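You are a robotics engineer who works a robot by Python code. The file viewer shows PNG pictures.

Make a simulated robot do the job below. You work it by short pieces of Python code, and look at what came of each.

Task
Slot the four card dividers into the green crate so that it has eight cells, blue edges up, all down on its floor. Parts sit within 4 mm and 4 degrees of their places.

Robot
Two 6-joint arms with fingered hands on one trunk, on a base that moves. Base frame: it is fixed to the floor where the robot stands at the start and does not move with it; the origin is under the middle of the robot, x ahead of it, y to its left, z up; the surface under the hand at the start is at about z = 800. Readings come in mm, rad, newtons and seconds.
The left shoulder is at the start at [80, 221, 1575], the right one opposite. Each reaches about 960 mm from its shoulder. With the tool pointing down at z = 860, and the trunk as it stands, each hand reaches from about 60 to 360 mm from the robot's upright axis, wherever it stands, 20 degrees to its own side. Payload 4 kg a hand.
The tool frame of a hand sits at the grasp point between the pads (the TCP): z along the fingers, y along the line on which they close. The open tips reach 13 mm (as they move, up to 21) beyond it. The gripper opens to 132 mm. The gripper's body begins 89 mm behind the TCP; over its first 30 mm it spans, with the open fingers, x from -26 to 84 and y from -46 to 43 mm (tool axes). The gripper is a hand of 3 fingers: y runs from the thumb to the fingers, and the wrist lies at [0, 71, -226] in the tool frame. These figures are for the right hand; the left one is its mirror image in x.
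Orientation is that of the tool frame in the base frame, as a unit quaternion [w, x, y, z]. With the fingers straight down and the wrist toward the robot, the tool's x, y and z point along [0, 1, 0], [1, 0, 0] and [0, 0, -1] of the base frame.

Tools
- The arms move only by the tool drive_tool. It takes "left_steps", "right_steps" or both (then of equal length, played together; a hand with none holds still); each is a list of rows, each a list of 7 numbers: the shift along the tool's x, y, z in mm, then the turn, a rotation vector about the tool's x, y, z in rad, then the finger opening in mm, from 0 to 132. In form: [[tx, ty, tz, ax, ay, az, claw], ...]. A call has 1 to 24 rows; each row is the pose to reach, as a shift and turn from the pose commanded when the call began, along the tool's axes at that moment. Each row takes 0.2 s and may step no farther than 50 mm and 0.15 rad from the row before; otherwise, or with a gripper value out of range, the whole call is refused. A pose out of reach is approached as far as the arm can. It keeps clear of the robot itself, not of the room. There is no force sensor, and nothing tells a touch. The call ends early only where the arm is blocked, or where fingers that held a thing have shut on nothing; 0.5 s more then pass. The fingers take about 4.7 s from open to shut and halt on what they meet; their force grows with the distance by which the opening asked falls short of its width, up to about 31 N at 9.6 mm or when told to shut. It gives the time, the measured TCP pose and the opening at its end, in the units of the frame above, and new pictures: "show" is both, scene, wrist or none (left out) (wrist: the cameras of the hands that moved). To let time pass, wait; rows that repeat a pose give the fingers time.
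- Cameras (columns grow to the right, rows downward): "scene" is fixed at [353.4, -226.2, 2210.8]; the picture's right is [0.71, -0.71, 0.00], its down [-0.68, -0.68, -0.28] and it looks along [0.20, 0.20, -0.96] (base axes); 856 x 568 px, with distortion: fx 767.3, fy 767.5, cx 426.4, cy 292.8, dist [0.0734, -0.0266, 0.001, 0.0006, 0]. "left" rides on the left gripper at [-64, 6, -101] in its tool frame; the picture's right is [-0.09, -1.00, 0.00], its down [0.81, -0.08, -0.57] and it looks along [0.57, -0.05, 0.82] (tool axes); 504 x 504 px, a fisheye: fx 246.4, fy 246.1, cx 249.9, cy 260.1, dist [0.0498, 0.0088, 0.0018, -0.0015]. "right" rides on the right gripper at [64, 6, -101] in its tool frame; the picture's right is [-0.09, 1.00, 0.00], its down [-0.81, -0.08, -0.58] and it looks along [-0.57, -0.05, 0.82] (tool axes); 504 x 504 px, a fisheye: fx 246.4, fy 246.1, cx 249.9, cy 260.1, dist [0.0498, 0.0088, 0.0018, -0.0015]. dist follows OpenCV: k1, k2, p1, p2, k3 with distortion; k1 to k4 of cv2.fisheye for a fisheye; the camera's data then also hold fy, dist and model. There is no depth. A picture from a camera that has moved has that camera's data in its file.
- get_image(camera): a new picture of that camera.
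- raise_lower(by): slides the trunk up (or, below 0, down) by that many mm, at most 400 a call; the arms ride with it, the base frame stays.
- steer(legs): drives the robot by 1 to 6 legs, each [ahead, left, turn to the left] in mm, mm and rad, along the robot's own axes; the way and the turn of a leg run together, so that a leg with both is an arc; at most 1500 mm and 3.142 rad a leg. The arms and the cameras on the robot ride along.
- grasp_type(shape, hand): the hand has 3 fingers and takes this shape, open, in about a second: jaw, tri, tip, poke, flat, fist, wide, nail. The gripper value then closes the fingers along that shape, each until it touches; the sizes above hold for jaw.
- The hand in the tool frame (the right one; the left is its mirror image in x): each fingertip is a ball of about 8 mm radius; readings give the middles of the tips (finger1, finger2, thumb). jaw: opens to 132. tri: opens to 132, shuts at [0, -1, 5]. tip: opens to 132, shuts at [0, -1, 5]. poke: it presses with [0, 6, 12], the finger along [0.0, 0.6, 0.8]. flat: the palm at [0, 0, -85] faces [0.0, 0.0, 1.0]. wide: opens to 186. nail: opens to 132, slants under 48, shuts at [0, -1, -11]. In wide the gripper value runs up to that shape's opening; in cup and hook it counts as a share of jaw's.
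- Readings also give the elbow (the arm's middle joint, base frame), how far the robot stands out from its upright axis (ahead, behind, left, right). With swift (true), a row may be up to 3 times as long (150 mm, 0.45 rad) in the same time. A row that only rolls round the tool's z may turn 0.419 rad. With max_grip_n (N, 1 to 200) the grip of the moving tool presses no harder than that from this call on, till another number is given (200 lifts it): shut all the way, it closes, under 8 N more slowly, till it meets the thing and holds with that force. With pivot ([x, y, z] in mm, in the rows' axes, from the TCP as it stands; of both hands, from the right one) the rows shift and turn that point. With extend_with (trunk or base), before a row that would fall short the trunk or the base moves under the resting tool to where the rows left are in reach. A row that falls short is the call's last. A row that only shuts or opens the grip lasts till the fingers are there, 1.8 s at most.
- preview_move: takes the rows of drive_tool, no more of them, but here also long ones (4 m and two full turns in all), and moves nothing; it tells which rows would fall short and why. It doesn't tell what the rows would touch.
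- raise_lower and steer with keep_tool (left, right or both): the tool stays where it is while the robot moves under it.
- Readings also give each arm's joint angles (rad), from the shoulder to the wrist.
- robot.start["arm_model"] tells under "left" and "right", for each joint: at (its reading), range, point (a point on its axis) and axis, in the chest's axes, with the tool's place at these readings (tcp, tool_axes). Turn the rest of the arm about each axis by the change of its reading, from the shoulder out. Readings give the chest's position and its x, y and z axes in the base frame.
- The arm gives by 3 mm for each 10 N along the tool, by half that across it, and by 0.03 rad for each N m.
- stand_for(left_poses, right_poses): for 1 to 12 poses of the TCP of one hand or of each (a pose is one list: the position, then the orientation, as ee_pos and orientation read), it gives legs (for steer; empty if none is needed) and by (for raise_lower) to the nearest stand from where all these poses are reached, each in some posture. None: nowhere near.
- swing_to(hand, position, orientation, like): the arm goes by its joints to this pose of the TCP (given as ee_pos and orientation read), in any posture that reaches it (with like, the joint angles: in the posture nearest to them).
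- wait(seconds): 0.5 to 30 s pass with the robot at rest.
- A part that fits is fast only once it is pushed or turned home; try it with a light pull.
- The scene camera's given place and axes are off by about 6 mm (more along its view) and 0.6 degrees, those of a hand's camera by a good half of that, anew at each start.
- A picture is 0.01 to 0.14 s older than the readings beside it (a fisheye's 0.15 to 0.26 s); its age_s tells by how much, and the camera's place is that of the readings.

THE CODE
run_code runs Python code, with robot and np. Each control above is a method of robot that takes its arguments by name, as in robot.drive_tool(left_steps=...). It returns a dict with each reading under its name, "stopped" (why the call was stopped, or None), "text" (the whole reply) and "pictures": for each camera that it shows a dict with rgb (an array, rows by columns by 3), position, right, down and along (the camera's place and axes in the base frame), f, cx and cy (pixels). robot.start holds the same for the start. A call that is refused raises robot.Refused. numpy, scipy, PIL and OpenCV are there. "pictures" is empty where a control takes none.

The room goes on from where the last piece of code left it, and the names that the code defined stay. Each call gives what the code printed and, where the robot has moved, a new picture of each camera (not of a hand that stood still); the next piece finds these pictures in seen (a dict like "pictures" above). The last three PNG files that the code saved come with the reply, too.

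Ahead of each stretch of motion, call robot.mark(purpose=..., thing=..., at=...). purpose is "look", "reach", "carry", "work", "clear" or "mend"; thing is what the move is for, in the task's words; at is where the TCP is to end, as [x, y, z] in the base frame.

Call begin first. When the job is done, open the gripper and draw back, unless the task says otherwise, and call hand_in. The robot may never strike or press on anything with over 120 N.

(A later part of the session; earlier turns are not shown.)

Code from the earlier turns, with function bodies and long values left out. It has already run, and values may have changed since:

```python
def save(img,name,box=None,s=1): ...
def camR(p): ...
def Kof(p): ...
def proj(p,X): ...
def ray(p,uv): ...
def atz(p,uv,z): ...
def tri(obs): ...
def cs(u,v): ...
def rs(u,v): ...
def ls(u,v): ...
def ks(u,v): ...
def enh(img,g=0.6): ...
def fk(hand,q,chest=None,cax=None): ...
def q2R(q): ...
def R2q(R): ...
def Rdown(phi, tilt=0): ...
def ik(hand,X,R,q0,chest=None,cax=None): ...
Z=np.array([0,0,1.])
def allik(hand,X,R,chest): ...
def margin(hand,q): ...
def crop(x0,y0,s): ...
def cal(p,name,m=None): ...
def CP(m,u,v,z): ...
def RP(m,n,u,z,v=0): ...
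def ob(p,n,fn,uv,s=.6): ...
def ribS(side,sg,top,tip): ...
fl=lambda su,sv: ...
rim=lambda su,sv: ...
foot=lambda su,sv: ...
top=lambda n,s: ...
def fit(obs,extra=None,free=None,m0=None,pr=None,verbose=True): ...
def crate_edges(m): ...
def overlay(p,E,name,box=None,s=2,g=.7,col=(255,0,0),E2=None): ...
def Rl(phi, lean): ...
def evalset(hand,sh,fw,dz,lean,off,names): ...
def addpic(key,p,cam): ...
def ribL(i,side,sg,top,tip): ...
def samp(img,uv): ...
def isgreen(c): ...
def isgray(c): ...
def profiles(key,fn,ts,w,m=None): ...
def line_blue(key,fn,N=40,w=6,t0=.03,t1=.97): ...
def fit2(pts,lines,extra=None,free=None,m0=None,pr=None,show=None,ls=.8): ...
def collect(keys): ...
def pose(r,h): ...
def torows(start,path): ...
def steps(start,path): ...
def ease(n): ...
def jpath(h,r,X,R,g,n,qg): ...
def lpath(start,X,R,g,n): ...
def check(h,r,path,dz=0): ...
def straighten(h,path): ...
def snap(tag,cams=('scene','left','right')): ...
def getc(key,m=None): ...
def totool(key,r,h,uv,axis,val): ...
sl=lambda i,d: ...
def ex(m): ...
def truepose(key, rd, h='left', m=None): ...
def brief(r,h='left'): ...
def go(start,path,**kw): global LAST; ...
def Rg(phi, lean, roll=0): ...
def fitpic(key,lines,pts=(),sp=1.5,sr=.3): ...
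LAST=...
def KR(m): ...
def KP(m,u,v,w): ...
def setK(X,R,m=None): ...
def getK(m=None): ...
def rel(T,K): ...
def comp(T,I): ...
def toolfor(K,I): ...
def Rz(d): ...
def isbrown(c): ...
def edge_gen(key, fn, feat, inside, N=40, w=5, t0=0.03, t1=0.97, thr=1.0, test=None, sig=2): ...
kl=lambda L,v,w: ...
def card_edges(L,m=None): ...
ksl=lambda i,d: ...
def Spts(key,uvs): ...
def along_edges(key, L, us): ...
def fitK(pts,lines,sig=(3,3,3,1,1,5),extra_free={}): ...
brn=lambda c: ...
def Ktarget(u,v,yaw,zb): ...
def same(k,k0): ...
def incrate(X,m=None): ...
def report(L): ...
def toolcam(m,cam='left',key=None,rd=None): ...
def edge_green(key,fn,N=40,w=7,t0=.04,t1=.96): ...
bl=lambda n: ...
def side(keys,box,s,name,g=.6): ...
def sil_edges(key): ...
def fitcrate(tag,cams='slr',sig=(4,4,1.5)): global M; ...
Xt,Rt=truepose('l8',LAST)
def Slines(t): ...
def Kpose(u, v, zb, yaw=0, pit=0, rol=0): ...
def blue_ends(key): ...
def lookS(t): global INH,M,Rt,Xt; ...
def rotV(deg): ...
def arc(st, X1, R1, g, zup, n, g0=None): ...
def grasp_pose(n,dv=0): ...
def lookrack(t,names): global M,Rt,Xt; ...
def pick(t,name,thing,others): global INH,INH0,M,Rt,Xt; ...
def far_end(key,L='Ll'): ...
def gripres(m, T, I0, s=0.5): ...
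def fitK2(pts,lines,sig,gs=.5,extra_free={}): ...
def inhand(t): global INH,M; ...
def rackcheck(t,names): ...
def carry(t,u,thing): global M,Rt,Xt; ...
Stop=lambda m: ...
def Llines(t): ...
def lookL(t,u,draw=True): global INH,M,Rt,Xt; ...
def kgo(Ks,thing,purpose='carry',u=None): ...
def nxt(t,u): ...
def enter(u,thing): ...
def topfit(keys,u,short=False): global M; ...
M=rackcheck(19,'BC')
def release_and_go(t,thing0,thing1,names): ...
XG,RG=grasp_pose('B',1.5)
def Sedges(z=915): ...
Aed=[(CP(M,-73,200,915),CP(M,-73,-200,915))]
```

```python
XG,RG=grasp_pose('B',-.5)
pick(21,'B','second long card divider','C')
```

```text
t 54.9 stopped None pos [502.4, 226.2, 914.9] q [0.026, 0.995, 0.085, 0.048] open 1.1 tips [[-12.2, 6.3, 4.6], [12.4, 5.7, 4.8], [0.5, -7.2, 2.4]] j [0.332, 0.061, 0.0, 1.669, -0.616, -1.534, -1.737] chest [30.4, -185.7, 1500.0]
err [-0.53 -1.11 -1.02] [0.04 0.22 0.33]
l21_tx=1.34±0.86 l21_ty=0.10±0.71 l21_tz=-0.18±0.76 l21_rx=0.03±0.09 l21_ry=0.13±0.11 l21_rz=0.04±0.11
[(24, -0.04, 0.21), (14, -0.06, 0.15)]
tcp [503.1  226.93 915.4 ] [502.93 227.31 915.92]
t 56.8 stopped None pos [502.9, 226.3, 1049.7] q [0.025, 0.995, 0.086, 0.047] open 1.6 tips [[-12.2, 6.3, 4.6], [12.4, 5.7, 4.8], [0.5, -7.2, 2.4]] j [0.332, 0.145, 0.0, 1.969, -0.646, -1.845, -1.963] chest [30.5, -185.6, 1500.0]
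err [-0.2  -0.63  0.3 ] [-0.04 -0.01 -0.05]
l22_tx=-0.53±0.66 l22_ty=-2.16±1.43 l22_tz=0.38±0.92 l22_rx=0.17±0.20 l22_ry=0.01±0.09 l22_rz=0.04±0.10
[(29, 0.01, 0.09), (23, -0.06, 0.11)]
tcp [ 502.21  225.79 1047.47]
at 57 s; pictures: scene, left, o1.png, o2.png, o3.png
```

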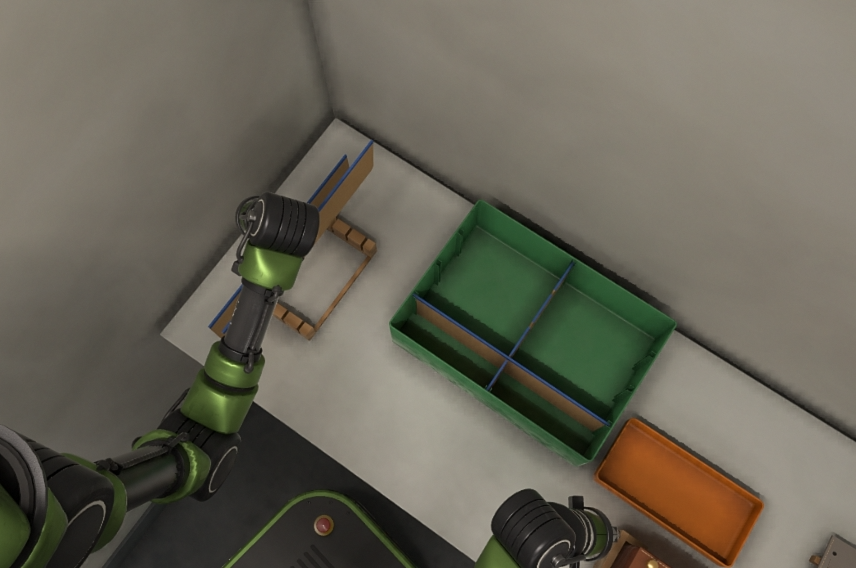

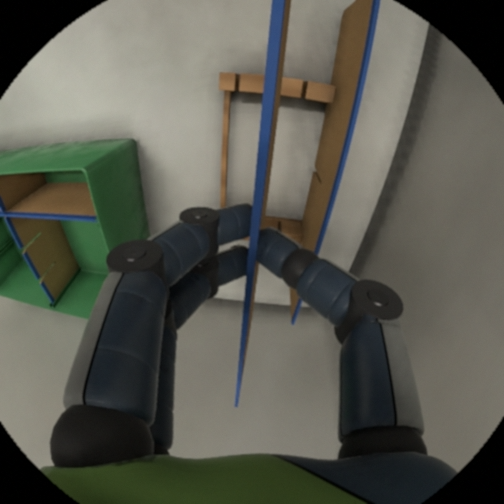

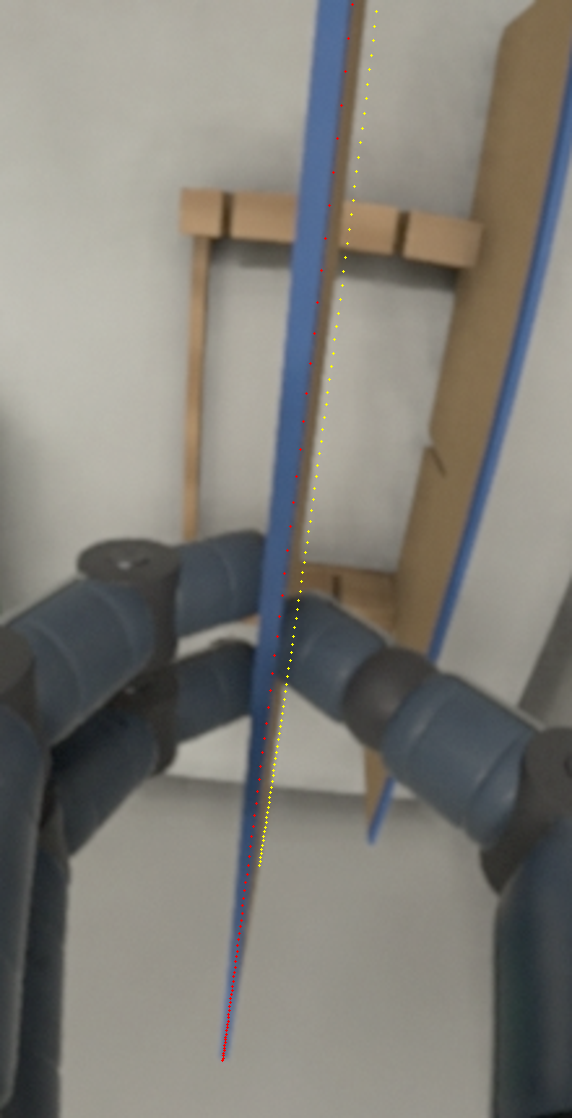

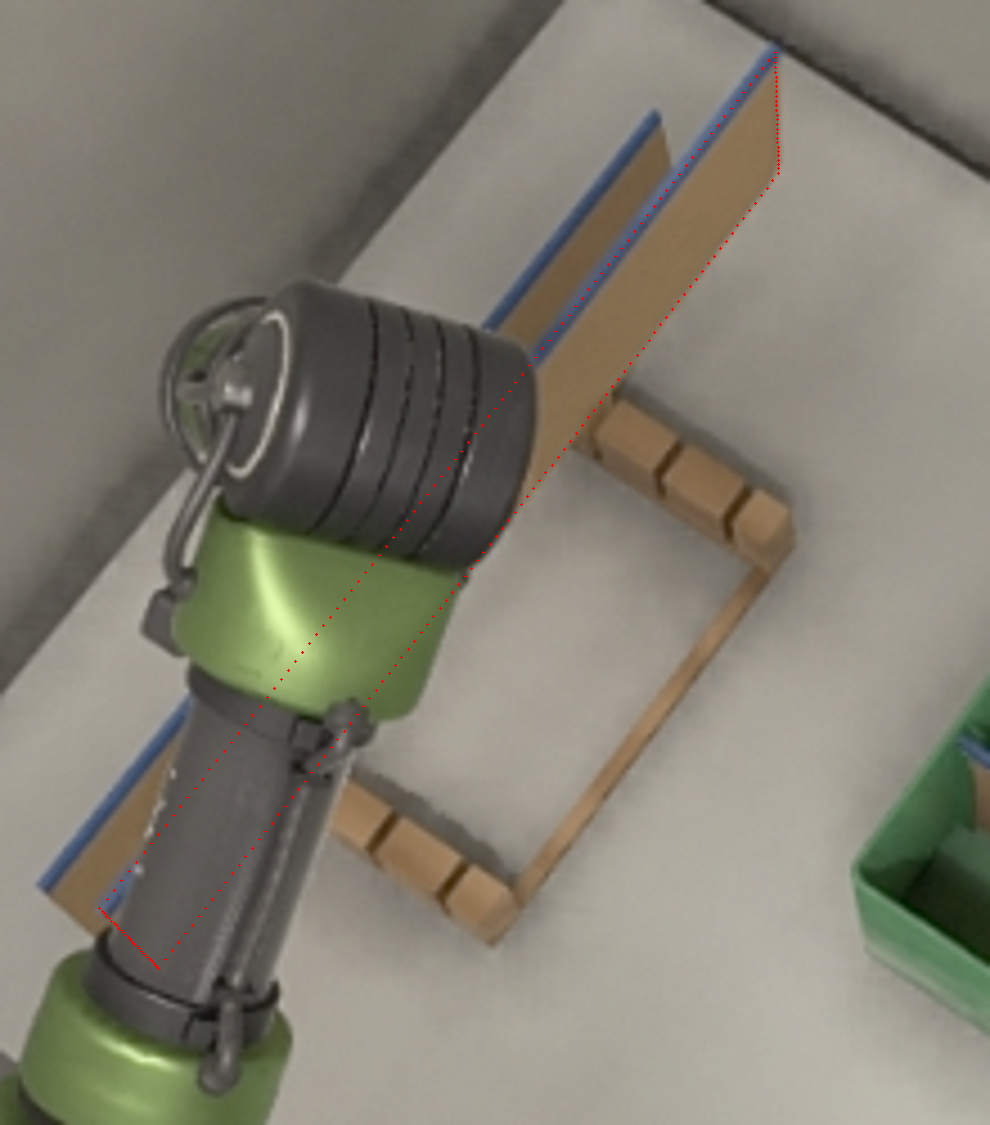

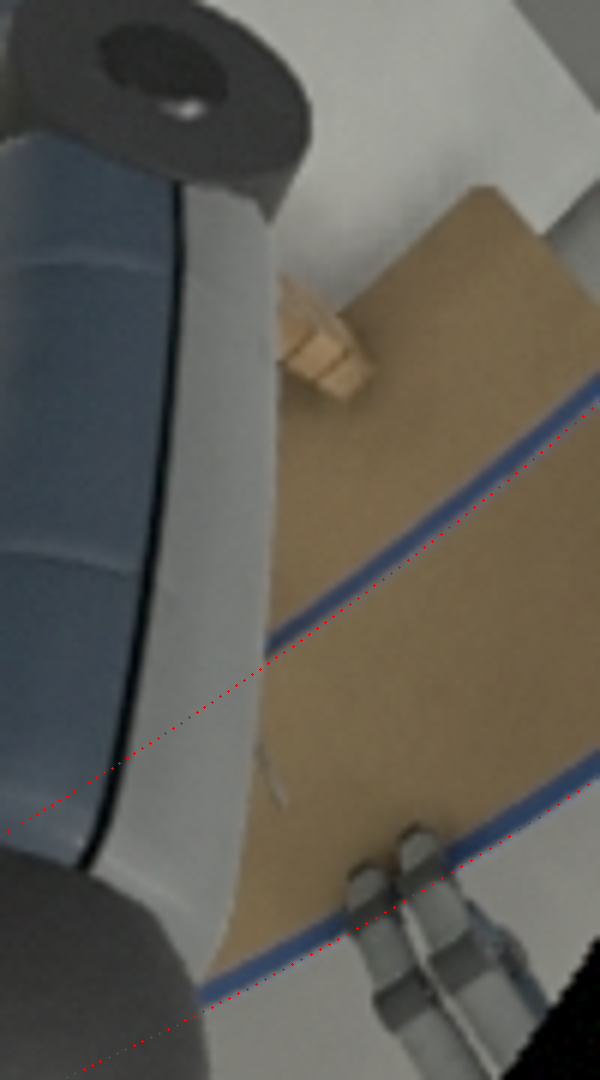

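```python
carry(22,-1.8,'second long card divider');lookL(23,0)
```

```text
l22_tx=0.05±0.60 l22_ty=-0.66±1.05 l22_tz=0.16±0.63 l22_rx=0.29±0.20 l22_ry=0.04±0.11 l22_rz=0.11±0.15
[(24, -0.07, 0.11)]
[ 502.82  226.69 1048.41]
kx=533.73±0.49 ky=231.94±0.10 kz=1055.35±0.50 kyaw=10.27±0.04 kpit=0.19±0.10 krol=3.50±0.01
[('l22', 31, -0.01, 0.18)] grip slip [0. 0.]
kx=533.79±0.49 ky=231.95±0.11 kz=1055.17±0.43 kyaw=10.28±0.03 kpit=0.51±0.18 krol=3.51±0.05
[0.07 0.04]
[('l22', 31, -0.02, 0.18), ('l22', 52, 0.02, 0.24)] grip slip [0.01 0.01]
kx=533.77±0.49 ky=231.97±0.11 kz=1055.14±0.44 kyaw=10.31±0.03 kpit=0.49±0.18 krol=3.53±0.05
[0.28 0.14]
[('l22', 31, -0.04, 0.19), ('l22', 66, 0.04, 0.26)] grip slip [0.01 0.05]
in hand [31.87  0.34 -3.98] [3.52 0.31 0.46]
lowest corner [942.92 942.41 941.85 941.25 940.66 940.11 939.62 939.22 938.93 938.76 938.71 938.78 938.96 939.21 938.53 937.03 935.   932.48]
left 0.18j6 0.19j6 0.21j6 0.23j6 0.26j6 0.28j6 0.31j6 0.35j6 0.38j6 0.42j6 0.45j6 0.49j6 0.49j7 0.44j7 0.38j7 0.34j7 0.29j7 0.26j7
every row is in reach
left fingertips at the last pose, as now bent (base frame): [[708.0, -87.0, 1040.0], [712.0, -110.0, 1041.0], [723.0, -96.0, 104
t 61.1 stopped None pos [716.0, -98.0, 1045.1] q [0.066, 0.761, -0.645, -0.011] open 1.3 tips [[-12.2, 6.3, 4.6], [12.4, 5.7, 4.8], [0.5, -7.2, 2.4]] j [-0.218, 0.576, 0.0, 1.318, -0.162, -1.326, -2.738] chest [32.9, -186.4, 1497.9]
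err [1.43 0.05 3.28] [ 0.23  0.   -0.2 ]
cx=721.46±0.17 cy=-127.89±0.13 cyaw=9.54±0.06
cx=721.46±0.17 cy=-127.89±0.13 cyaw=9.54±0.06
[('s23', 31, 0.09, 0.13), ('s23', 34, -0.02, 0.23), ('s23', 19, -0.15, 0.11), ('l23', 12, -0.02, 0.15), ('l23', 24, 0.02, 0.16), ('l23', 18, 0.07, 0.36), ('r23', 37, -0.01, 0.24)]
l23_tx=-0.40±0.55 l23_ty=0.04±0.36 l23_tz=-0.61±0.30 l23_rx=-0.04±0.08 l23_ry=-0.01±0.09 l23_rz=0.08±0.08
[(12, -0.05, 0.13), (24, 0.04, 0.26), (18, 0.21, 0.4), (28, -0.05, 0.29)]
tcp [ 716.46  -98.45 1045.16] [  -0.06   29.86 1045.16]
kx=721.87±0.11 ky=-129.52±0.49 kz=1051.37±0.50 kyaw=-80.16±0.04 kpit=1.53±0.10 krol=0.21±0.01
[('l23', 32, -0.0, 0.16)] grip slip [0. 0.]
kx=721.87±0.11 ky=-129.52±0.49 kz=1051.37±0.43 kyaw=-80.17±0.04 kpit=1.55±0.18 krol=0.69±0.06
[-0.02 -0.01]
[('l23', 32, -0.0, 0.16), ('l23', 42, 0.03, 0.42)] grip slip [-0.   -0.01]
kx=721.87±0.11 ky=-129.52±0.49 kz=1051.37±0.43 kyaw=-80.17±0.04 kpit=1.55±0.18 krol=0.69±0.06
[-0.03 -0.02]
[('l23', 32, -0.0, 0.16), ('l23', 43, 0.04, 0.46)] grip slip [-0.   -0.01]
in hand [31.89  0.34 -4.04] [3.99 0.33 0.55]
kx=722.15±0.08 ky=-132.09±0.25 kz=1050.61±0.18 kyaw=-80.25±0.04 kpit=1.65±0.09 krol=0.64±0.05
[-0.79 -0.79]
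[('l23', 32, 0.2, 0.22), ('l23', 43, 0.2, 0.46), ('r23', 31, 0.16, 0.13), ('r23', 24, 0.17, 0.11), ('r23', 13, 0.03, 0.14), ('s23', 27, -0.86, 0.14), ('s23', 27, -0.7, 0.22)] grip slip [-2.58  0.63]
kx=722.17±0.08 ky=-132.16±0.25 kz=1050.63±0.17 kyaw=-80.25±0.04 kpit=1.66±0.09 krol=0.65±0.05
[-0.78 -0.76]
[('l23', 32, 0.2, 0.22), ('l23', 43, 0.18, 0.46), ('r23', 32, 0.16, 0.13), ('r23', 24, 0.16, 0.12), ('r23', 14, 0.01, 0.17), ('s23', 27, -0.87, 0.15), ('s23', 24, -0.69, 0.18)] grip slip [-2.65  0.59]
in-hand change [2.62 0.04 0.87] [0.44 0.13 0.01]
-1 top [  -0.75  195.81 1056.45] bottom [  0.49 199.02 946.18]
0 top [  -0.01   -4.33 1050.63] bottom [  1.23  -1.12 940.37]
1 top [   0.73 -204.46 1044.82] bottom [   1.97 -201.26  934.56]
at 61 s; pictures: scene, left, o1.png, o2.png, o3.png
```

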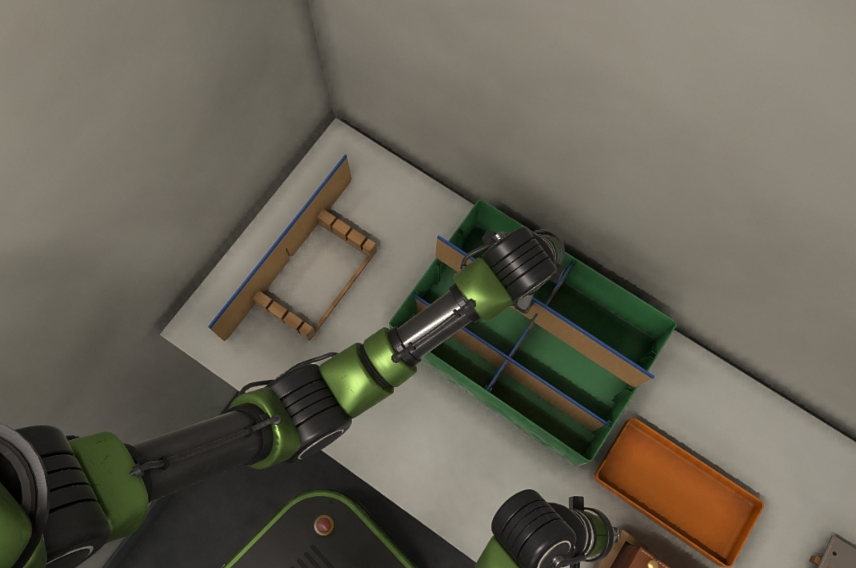

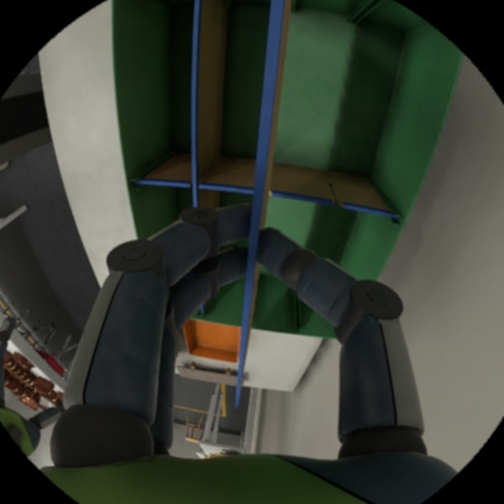

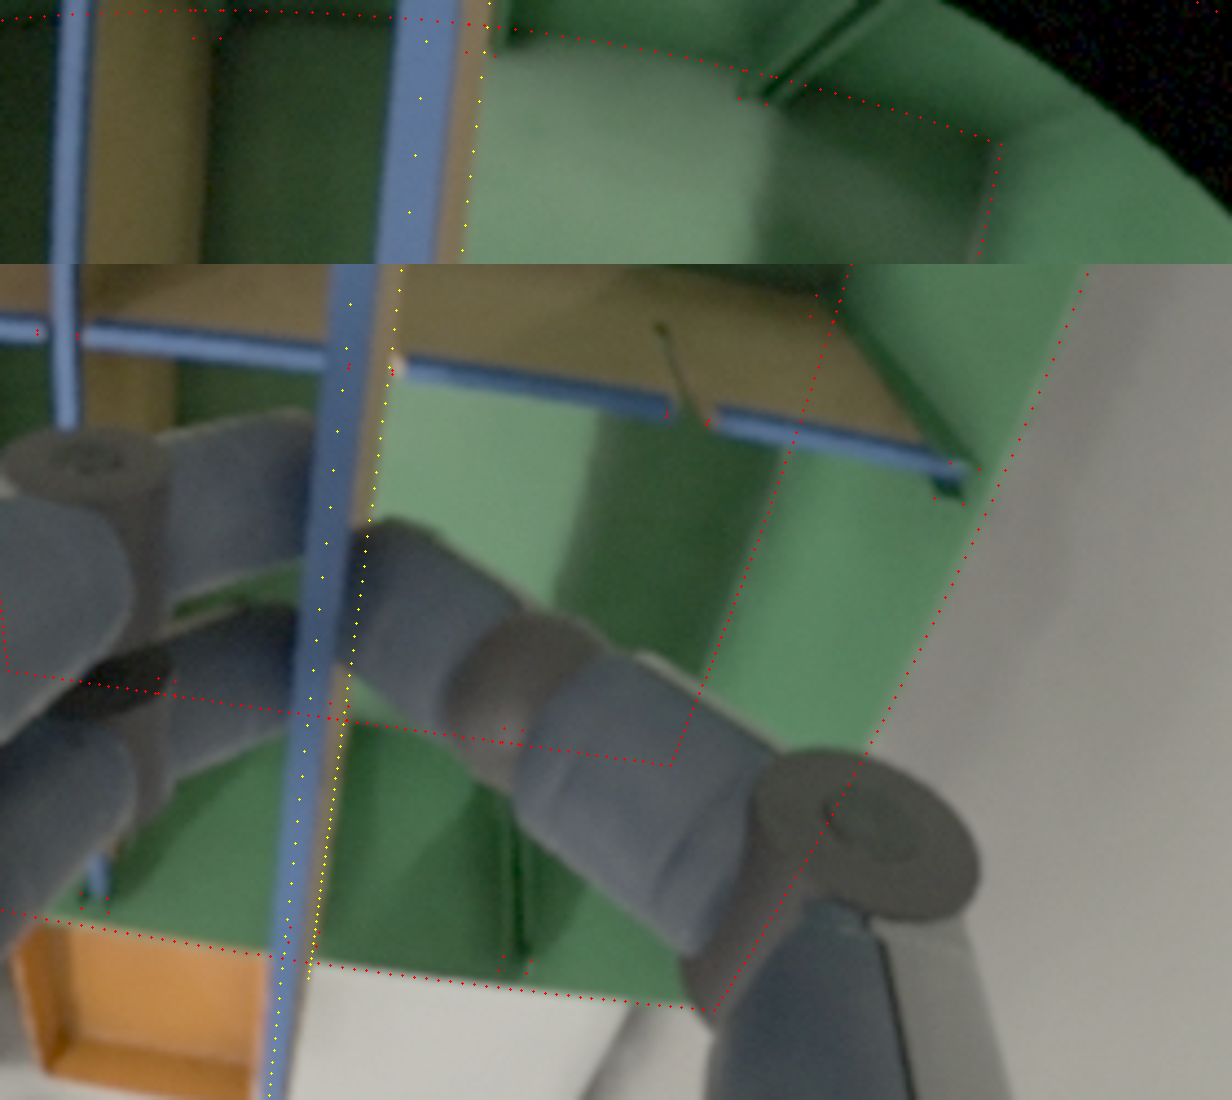

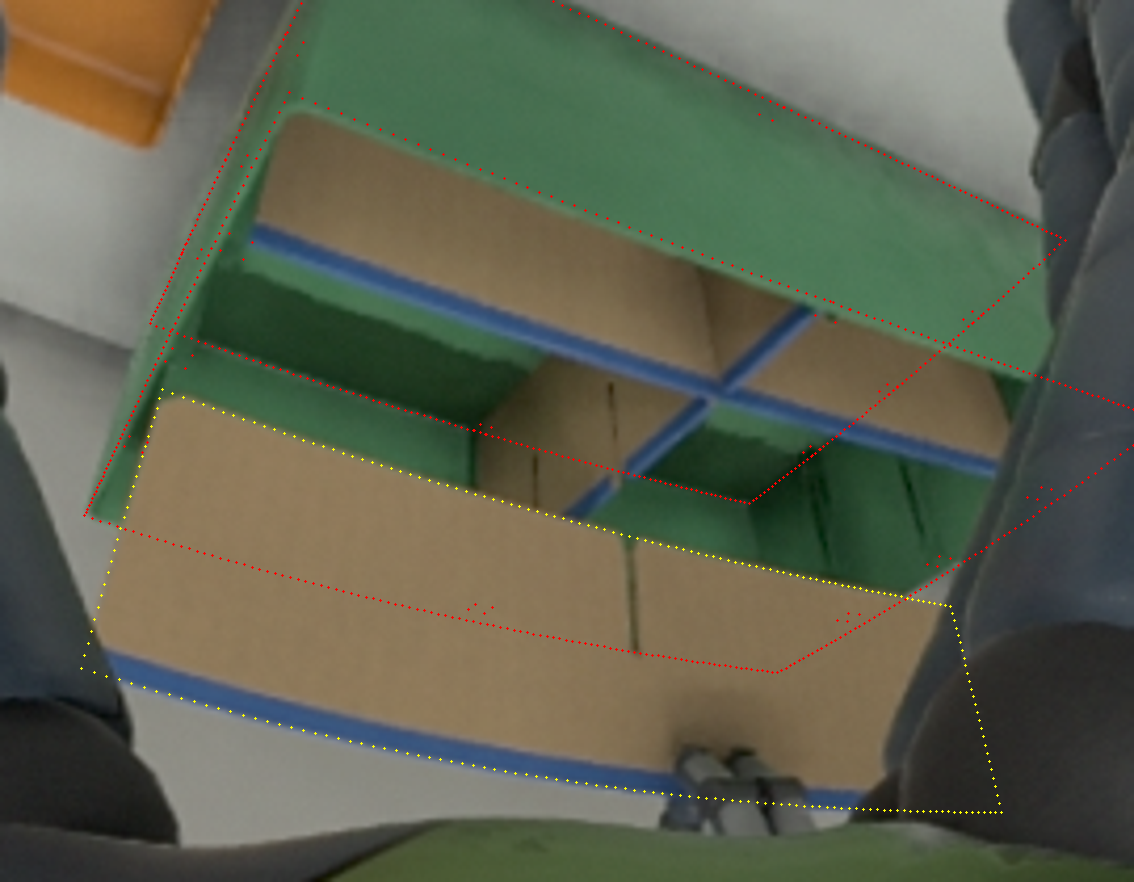

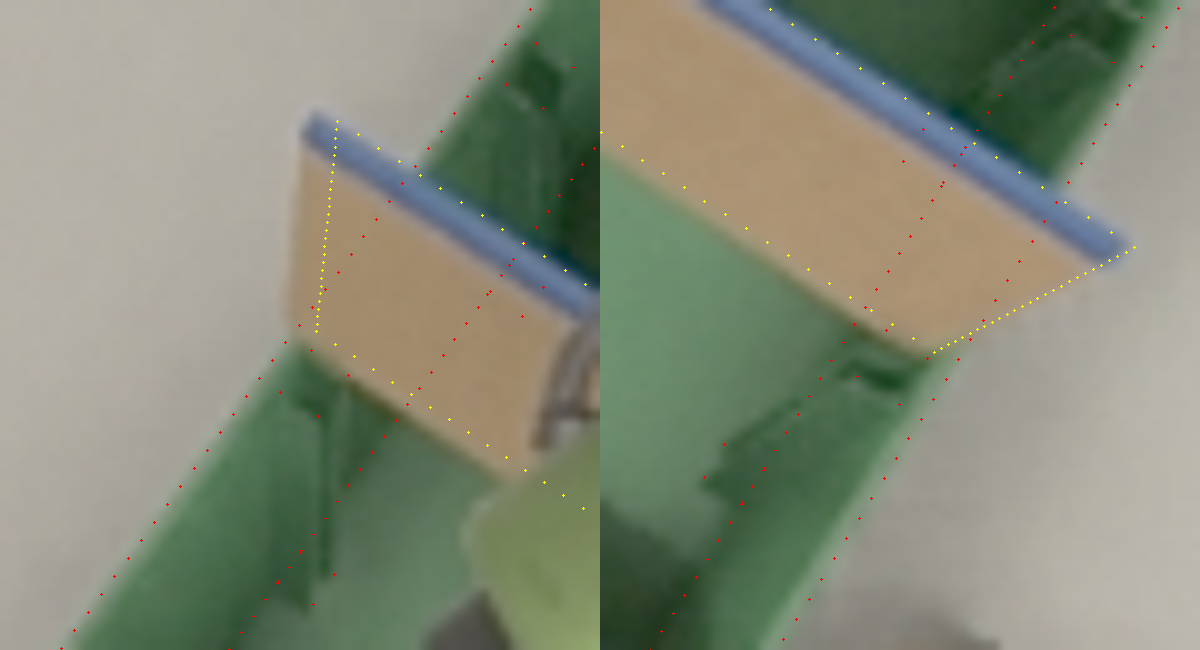

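```python
u=-.1
kgo([Kpose(u,1.7,zb,-90,2.1) for zb in(938,933,927,921.5)],'second long card divider',u=u);nxt(24,u)
```

```text
left 0.25j7 0.26j7 0.26j7 0.26j7
t 62.3 stopped None pos [716.6, -96.1, 1025.6] q [0.07, 0.762, -0.643, -0.018] open 1.3 tips [[-12.2, 6.3, 4.6], [12.4, 5.7, 4.8], [0.5, -7.2, 2.4]] j [-0.213, 0.574, 0.0, 1.265, -0.159, -1.286, -2.735] chest [33.1, -186.5, 1497.9]
err [ 0.51  0.36 -0.93] [-0.19  0.17 -0.42]
cx=721.42±0.17 cy=-127.90±0.13 cyaw=9.56±0.06
cx=721.41±0.17 cy=-127.90±0.13 cyaw=9.56±0.06
[('s24', 32, 0.09, 0.09), ('s24', 34, 0.01, 0.16), ('s24', 18, -0.16, 0.11), ('l24', 22, -0.01, 0.23), ('l24', 23, -0.01, 0.12), ('l24', 19, 0.03, 0.36), ('r24', 37, -0.0, 0.17)]
l24_tx=-2.16±0.99 l24_ty=2.54±0.36 l24_tz=-2.41±0.29 l24_rx=0.09±0.08 l24_ry=-0.15±0.18 l24_rz=0.15±0.10
[(22, 0.01, 0.21), (23, -0.04, 0.19), (19, 0.02, 0.4), (25, 0.01, 0.25)]
tcp [ 715.9   -95.96 1028.83] [  -0.13   32.42 1028.83]
kx=721.48±0.11 ky=-127.09±0.49 kz=1034.85±0.50 kyaw=-80.13±0.04 kpit=1.84±0.10 krol=-0.19±0.01
[('l24', 32, -0.0, 0.18)] grip slip [-0.05  0.02]
kx=721.45±0.11 ky=-127.02±0.49 kz=1035.02±0.43 kyaw=-80.13±0.04 kpit=1.65±0.18 krol=-0.16±0.06
[-0.19 -0.11]
[('l24', 33, 0.02, 0.2), ('l24', 41, -0.01, 0.34)] grip slip [-0.01 -0.04]
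kx=721.45±0.11 ky=-127.02±0.49 kz=1035.02±0.43 kyaw=-80.13±0.04 kpit=1.65±0.18 krol=-0.15±0.06
[-0.19 -0.11]
[('l24', 33, 0.02, 0.2), ('l24', 42, 0.05, 0.54)] grip slip [-0.01 -0.04]
in hand [31.89  0.27 -4.12] [3.99 0.25 0.64]
kx=721.80±0.08 ky=-130.33±0.24 kz=1033.29±0.17 kyaw=-80.22±0.04 kpit=1.85±0.09 krol=-0.17±0.05
[-0.64 -2.95]
[('l24', 33, 0.2, 0.25), ('l24', 42, 0.18, 0.52), ('r24', 30, 0.15, 0.12), ('r24', 26, 0.13, 0.11), ('r24', 14, 0.01, 0.08), ('s24', 26, -0.74, 0.13), ('s24', 27, -0.53, 0.19)] grip slip [-3.34  1.47]
kx=721.78±0.08 ky=-130.28±0.23 kz=1033.25±0.17 kyaw=-80.22±0.04 kpit=1.84±0.08 krol=-0.16±0.05
[-0.65 -3.01]
[('l24', 33, 0.21, 0.25), ('l24', 42, 0.17, 0.52), ('r24', 32, 0.16, 0.17), ('r24', 26, 0.13, 0.11), ('r24', 15, 0.0, 0.09), ('s24', 28, -0.75, 0.1), ('s24', 26, -0.52, 0.16)] grip slip [-3.3   1.52]
in-hand change [ 0.56 -0.14  0.98] [ 0.03 -0.    0.1 ]
-1 top [  -0.8   197.71 1039.67] bottom [ -1.12 201.24 929.41]
0 top [  -0.03   -2.41 1033.25] bottom [ -0.35   1.12 922.99]
1 top [   0.74 -202.53 1026.83] bottom [   0.42 -198.99  916.57]
at 62 s; pictures: scene, left, o1.png, o2.png, o3.png
```

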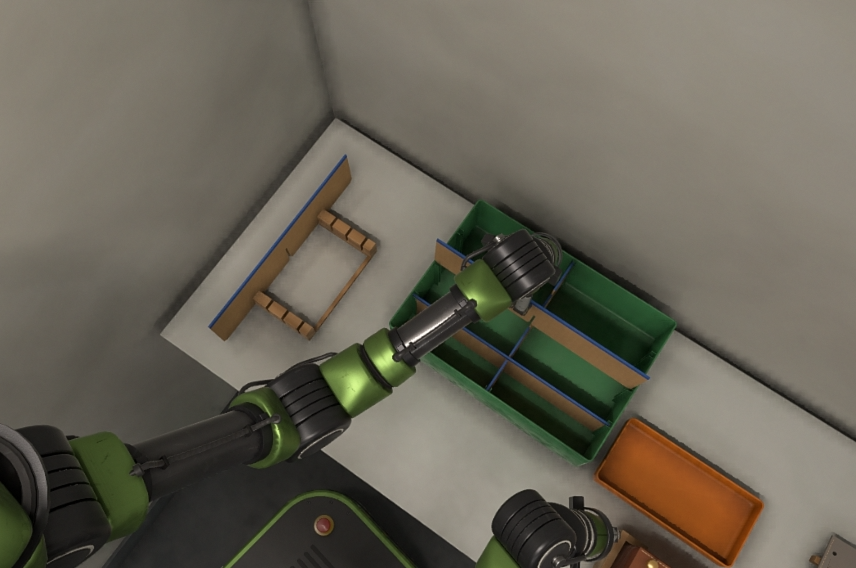

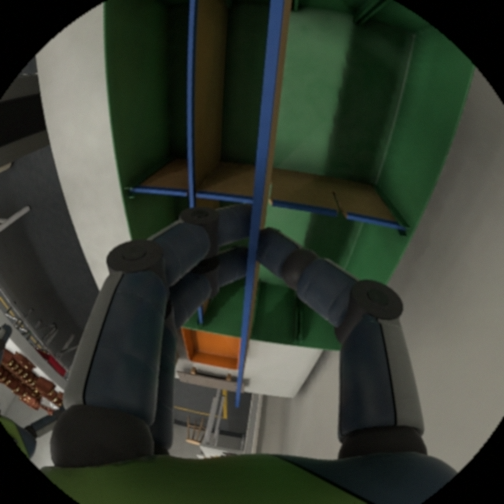

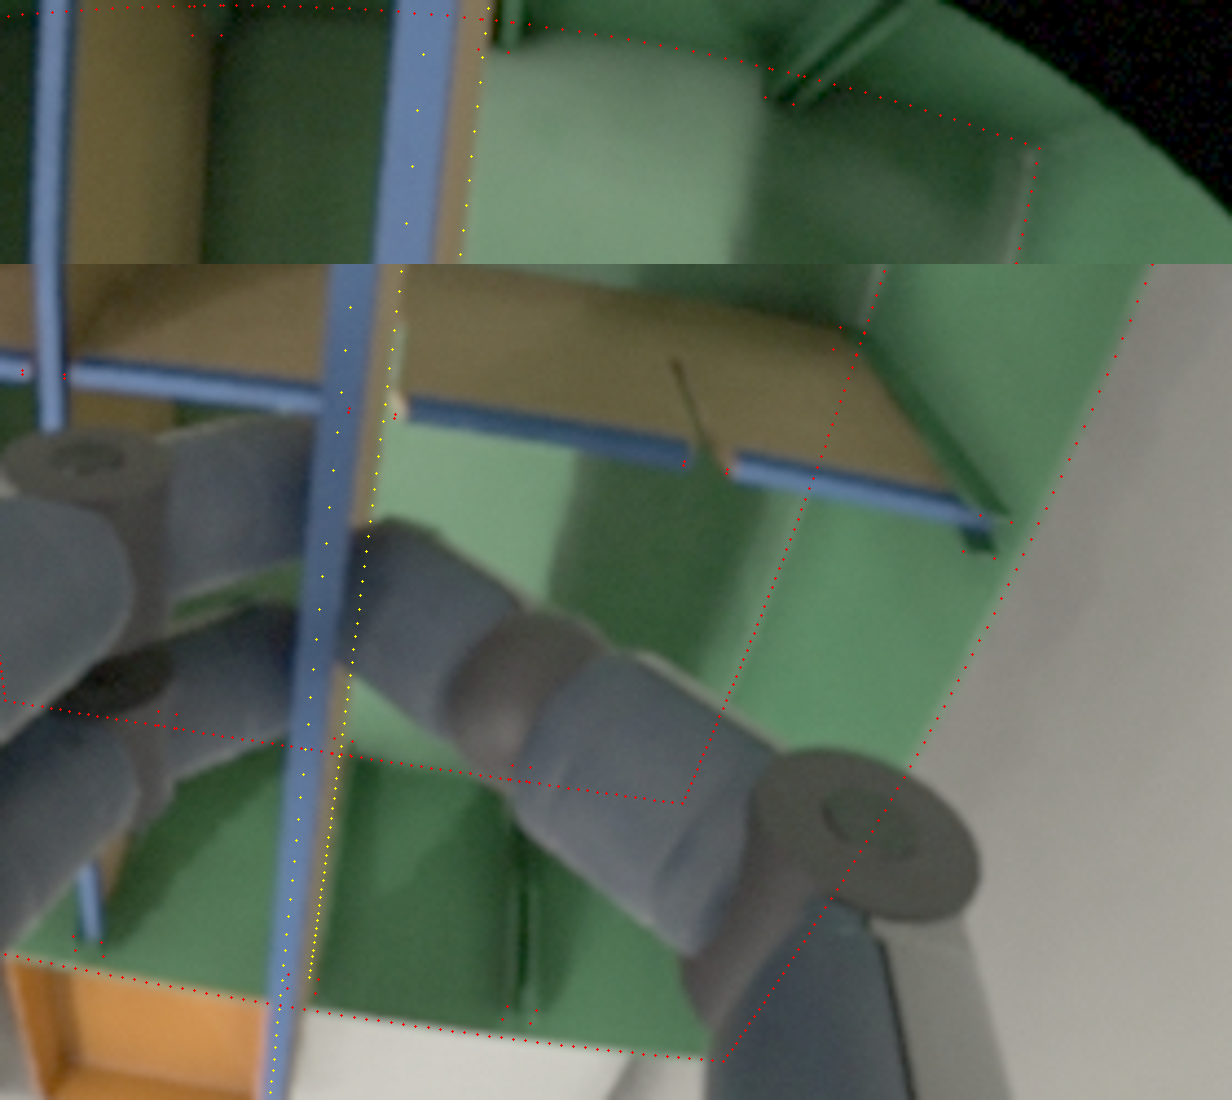

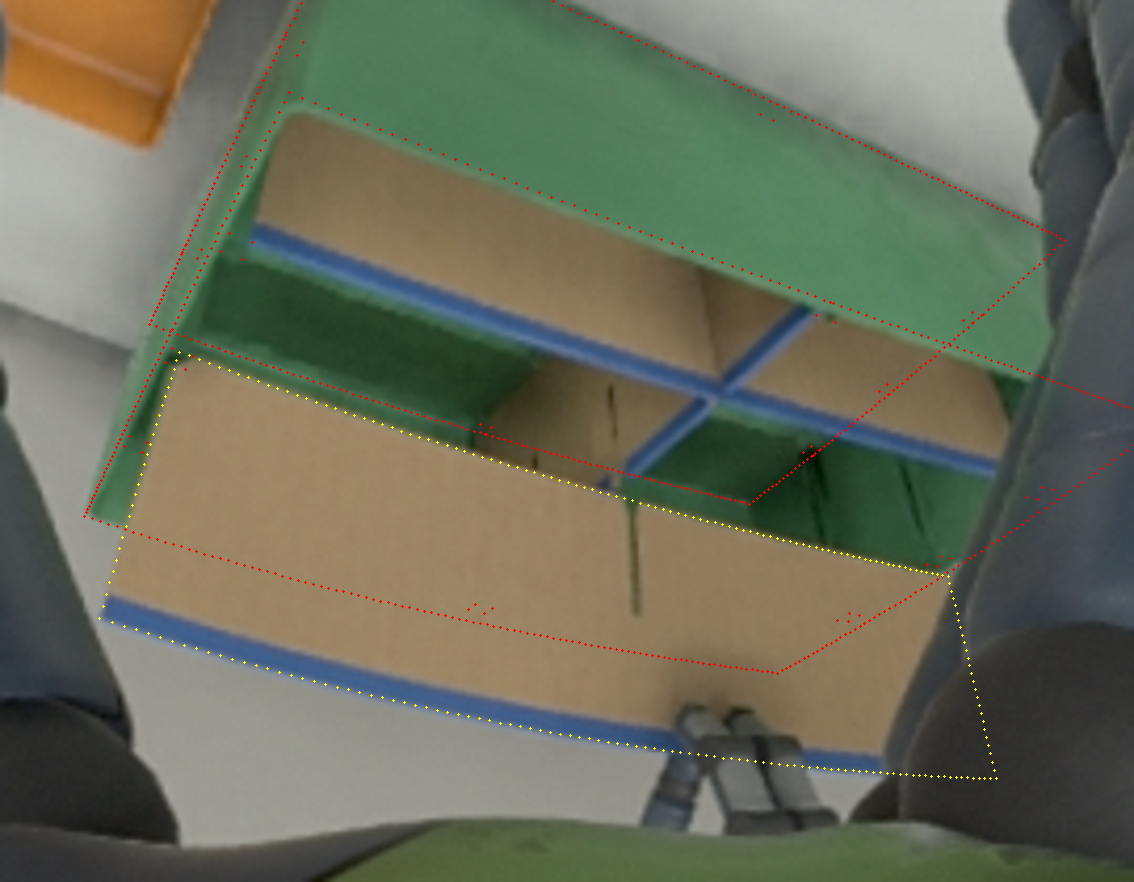

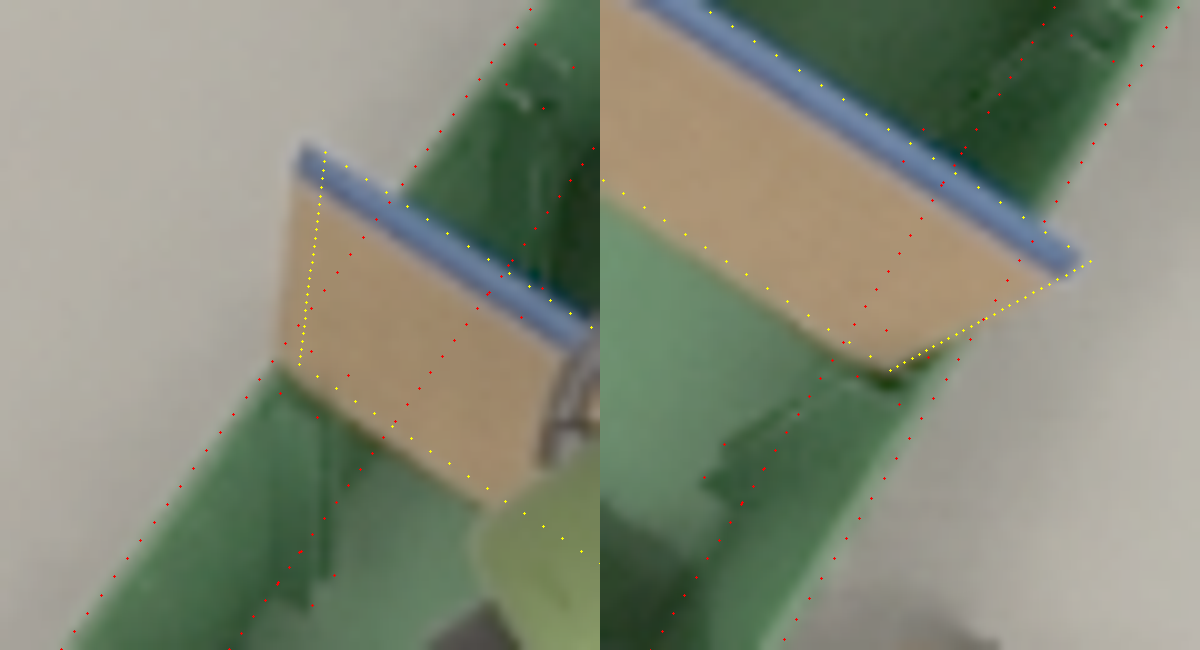

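```python
def enter(u,thing,dv=0): return kgo([Kpose(u,v+dv,zb,-90,p) for v,zb,p in[(.6,921.5,2.1),(-2,921,2.1),(-2.2,919,1.7),(-2.2,915.5,1.1),(-2,911,.5),(-1.5,904,0),(-.7,895,0)]],thing,u=u)
u=0
enter(u,'second long card divider',-1);nxt(25,u)
```

```text
left 0.26j7 0.27j7 0.27j7 0.26j7 0.26j7 0.26j7 0.26j7
t 64.2 stopped None pos [716.4, -96.3, 996.0] q [0.08, 0.757, -0.648, -0.003] open 1.3 tips [[-12.2, 6.3, 4.6], [12.4, 5.7, 4.8], [0.5, -7.2, 2.4]] j [-0.201, 0.55, 0.0, 1.218, -0.124, -1.197, -2.738] chest [33.0, -186.6, 1497.9]
err [ 0.42 -0.92 -3.78] [0.05 0.09 0.2 ]
cx=721.49±0.17 cy=-127.90±0.13 cyaw=9.56±0.06
cx=721.49±0.17 cy=-127.90±0.13 cyaw=9.56±0.06
[('s25', 32, 0.1, 0.09), ('s25', 35, 0.02, 0.22), ('s25', 20, -0.15, 0.1), ('l25', 19, -0.01, 0.16), ('l25', 20, 0.0, 0.13), ('l25', 19, 0.01, 0.23), ('r25', 37, -0.0, 0.16)]
l25_tx=-0.97±0.63 l25_ty=1.15±0.31 l25_tz=-0.49±0.24 l25_rx=0.11±0.07 l25_ry=-0.07±0.12 l25_rz=0.06±0.07
[(19, 0.01, 0.11), (20, -0.03, 0.19), (19, -0.04, 0.26), (20, 0.02, 0.25)]
tcp [715.56 -95.65 997.17] [ -0.49  32.79 997.17]
kx=720.86±0.11 ky=-126.62±0.50 kz=1004.20±0.50 kyaw=-80.52±0.04 kpit=-0.03±0.10 krol=0.10±0.01
[('l25', 33, -0.0, 0.18)] grip slip [-0.06  0.04]
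kx=720.83±0.11 ky=-126.53±0.49 kz=1004.33±0.43 kyaw=-80.50±0.04 kpit=-0.21±0.18 krol=0.08±0.05
[-0.01 -0.  ]
[('l25', 33, -0.0, 0.17), ('l25', 42, 0.04, 0.42)] grip slip [-0.  0.]
kx=720.84±0.11 ky=-126.52±0.49 kz=1004.32±0.43 kyaw=-80.49±0.04 kpit=-0.22±0.18 krol=0.09±0.05
[0.07 0.05]
[('l25', 33, -0.01, 0.17), ('l25', 45, 0.07, 0.48)] grip slip [0.01 0.02]
in hand [31.87  0.22 -4.06] [3.98 0.25 0.75]
kx=721.36±0.07 ky=-130.15±0.26 kz=1004.35±0.19 kyaw=-80.56±0.03 kpit=0.02±0.09 krol=0.05±0.05
[-0.54  0.37]
[('l25', 33, 0.12, 0.18), ('l25', 45, 0.17, 0.51), ('r25', 22, 0.13, 0.09), ('r25', 28, 0.18, 0.12), ('r25', 15, 0.07, 0.24), ('s25', 26, -0.62, 0.13), ('s25', 24, -0.35, 0.13)] grip slip [-3.61 -0.14]
kx=721.37±0.07 ky=-130.17±0.25 kz=1004.31±0.19 kyaw=-80.56±0.03 kpit=0.02±0.09 krol=0.05±0.05
[-0.52  0.31]
[('l25', 33, 0.12, 0.18), ('l25', 45, 0.17, 0.51), ('r25', 23, 0.12, 0.11), ('r25', 29, 0.18, 0.19), ('r25', 15, 0.04, 0.19), ('s25', 25, -0.61, 0.08), ('s25', 25, -0.34, 0.13)] grip slip [-3.64 -0.1 ]
in-hand change [ 0.5  -0.01 -1.56] [-0.05  0.06  0.13]
-1 top [  -0.08  198.   1004.4 ] bottom [  0.02 198.05 894.08]
0 top [  -0.5    -2.22 1004.31] bottom [ -0.4   -2.18 894.  ]
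1 top [  -0.92 -202.44 1004.23] bottom [  -0.82 -202.4   893.91]
at 64 s; pictures: scene, left, o1.png, o2.png, o3.png
```

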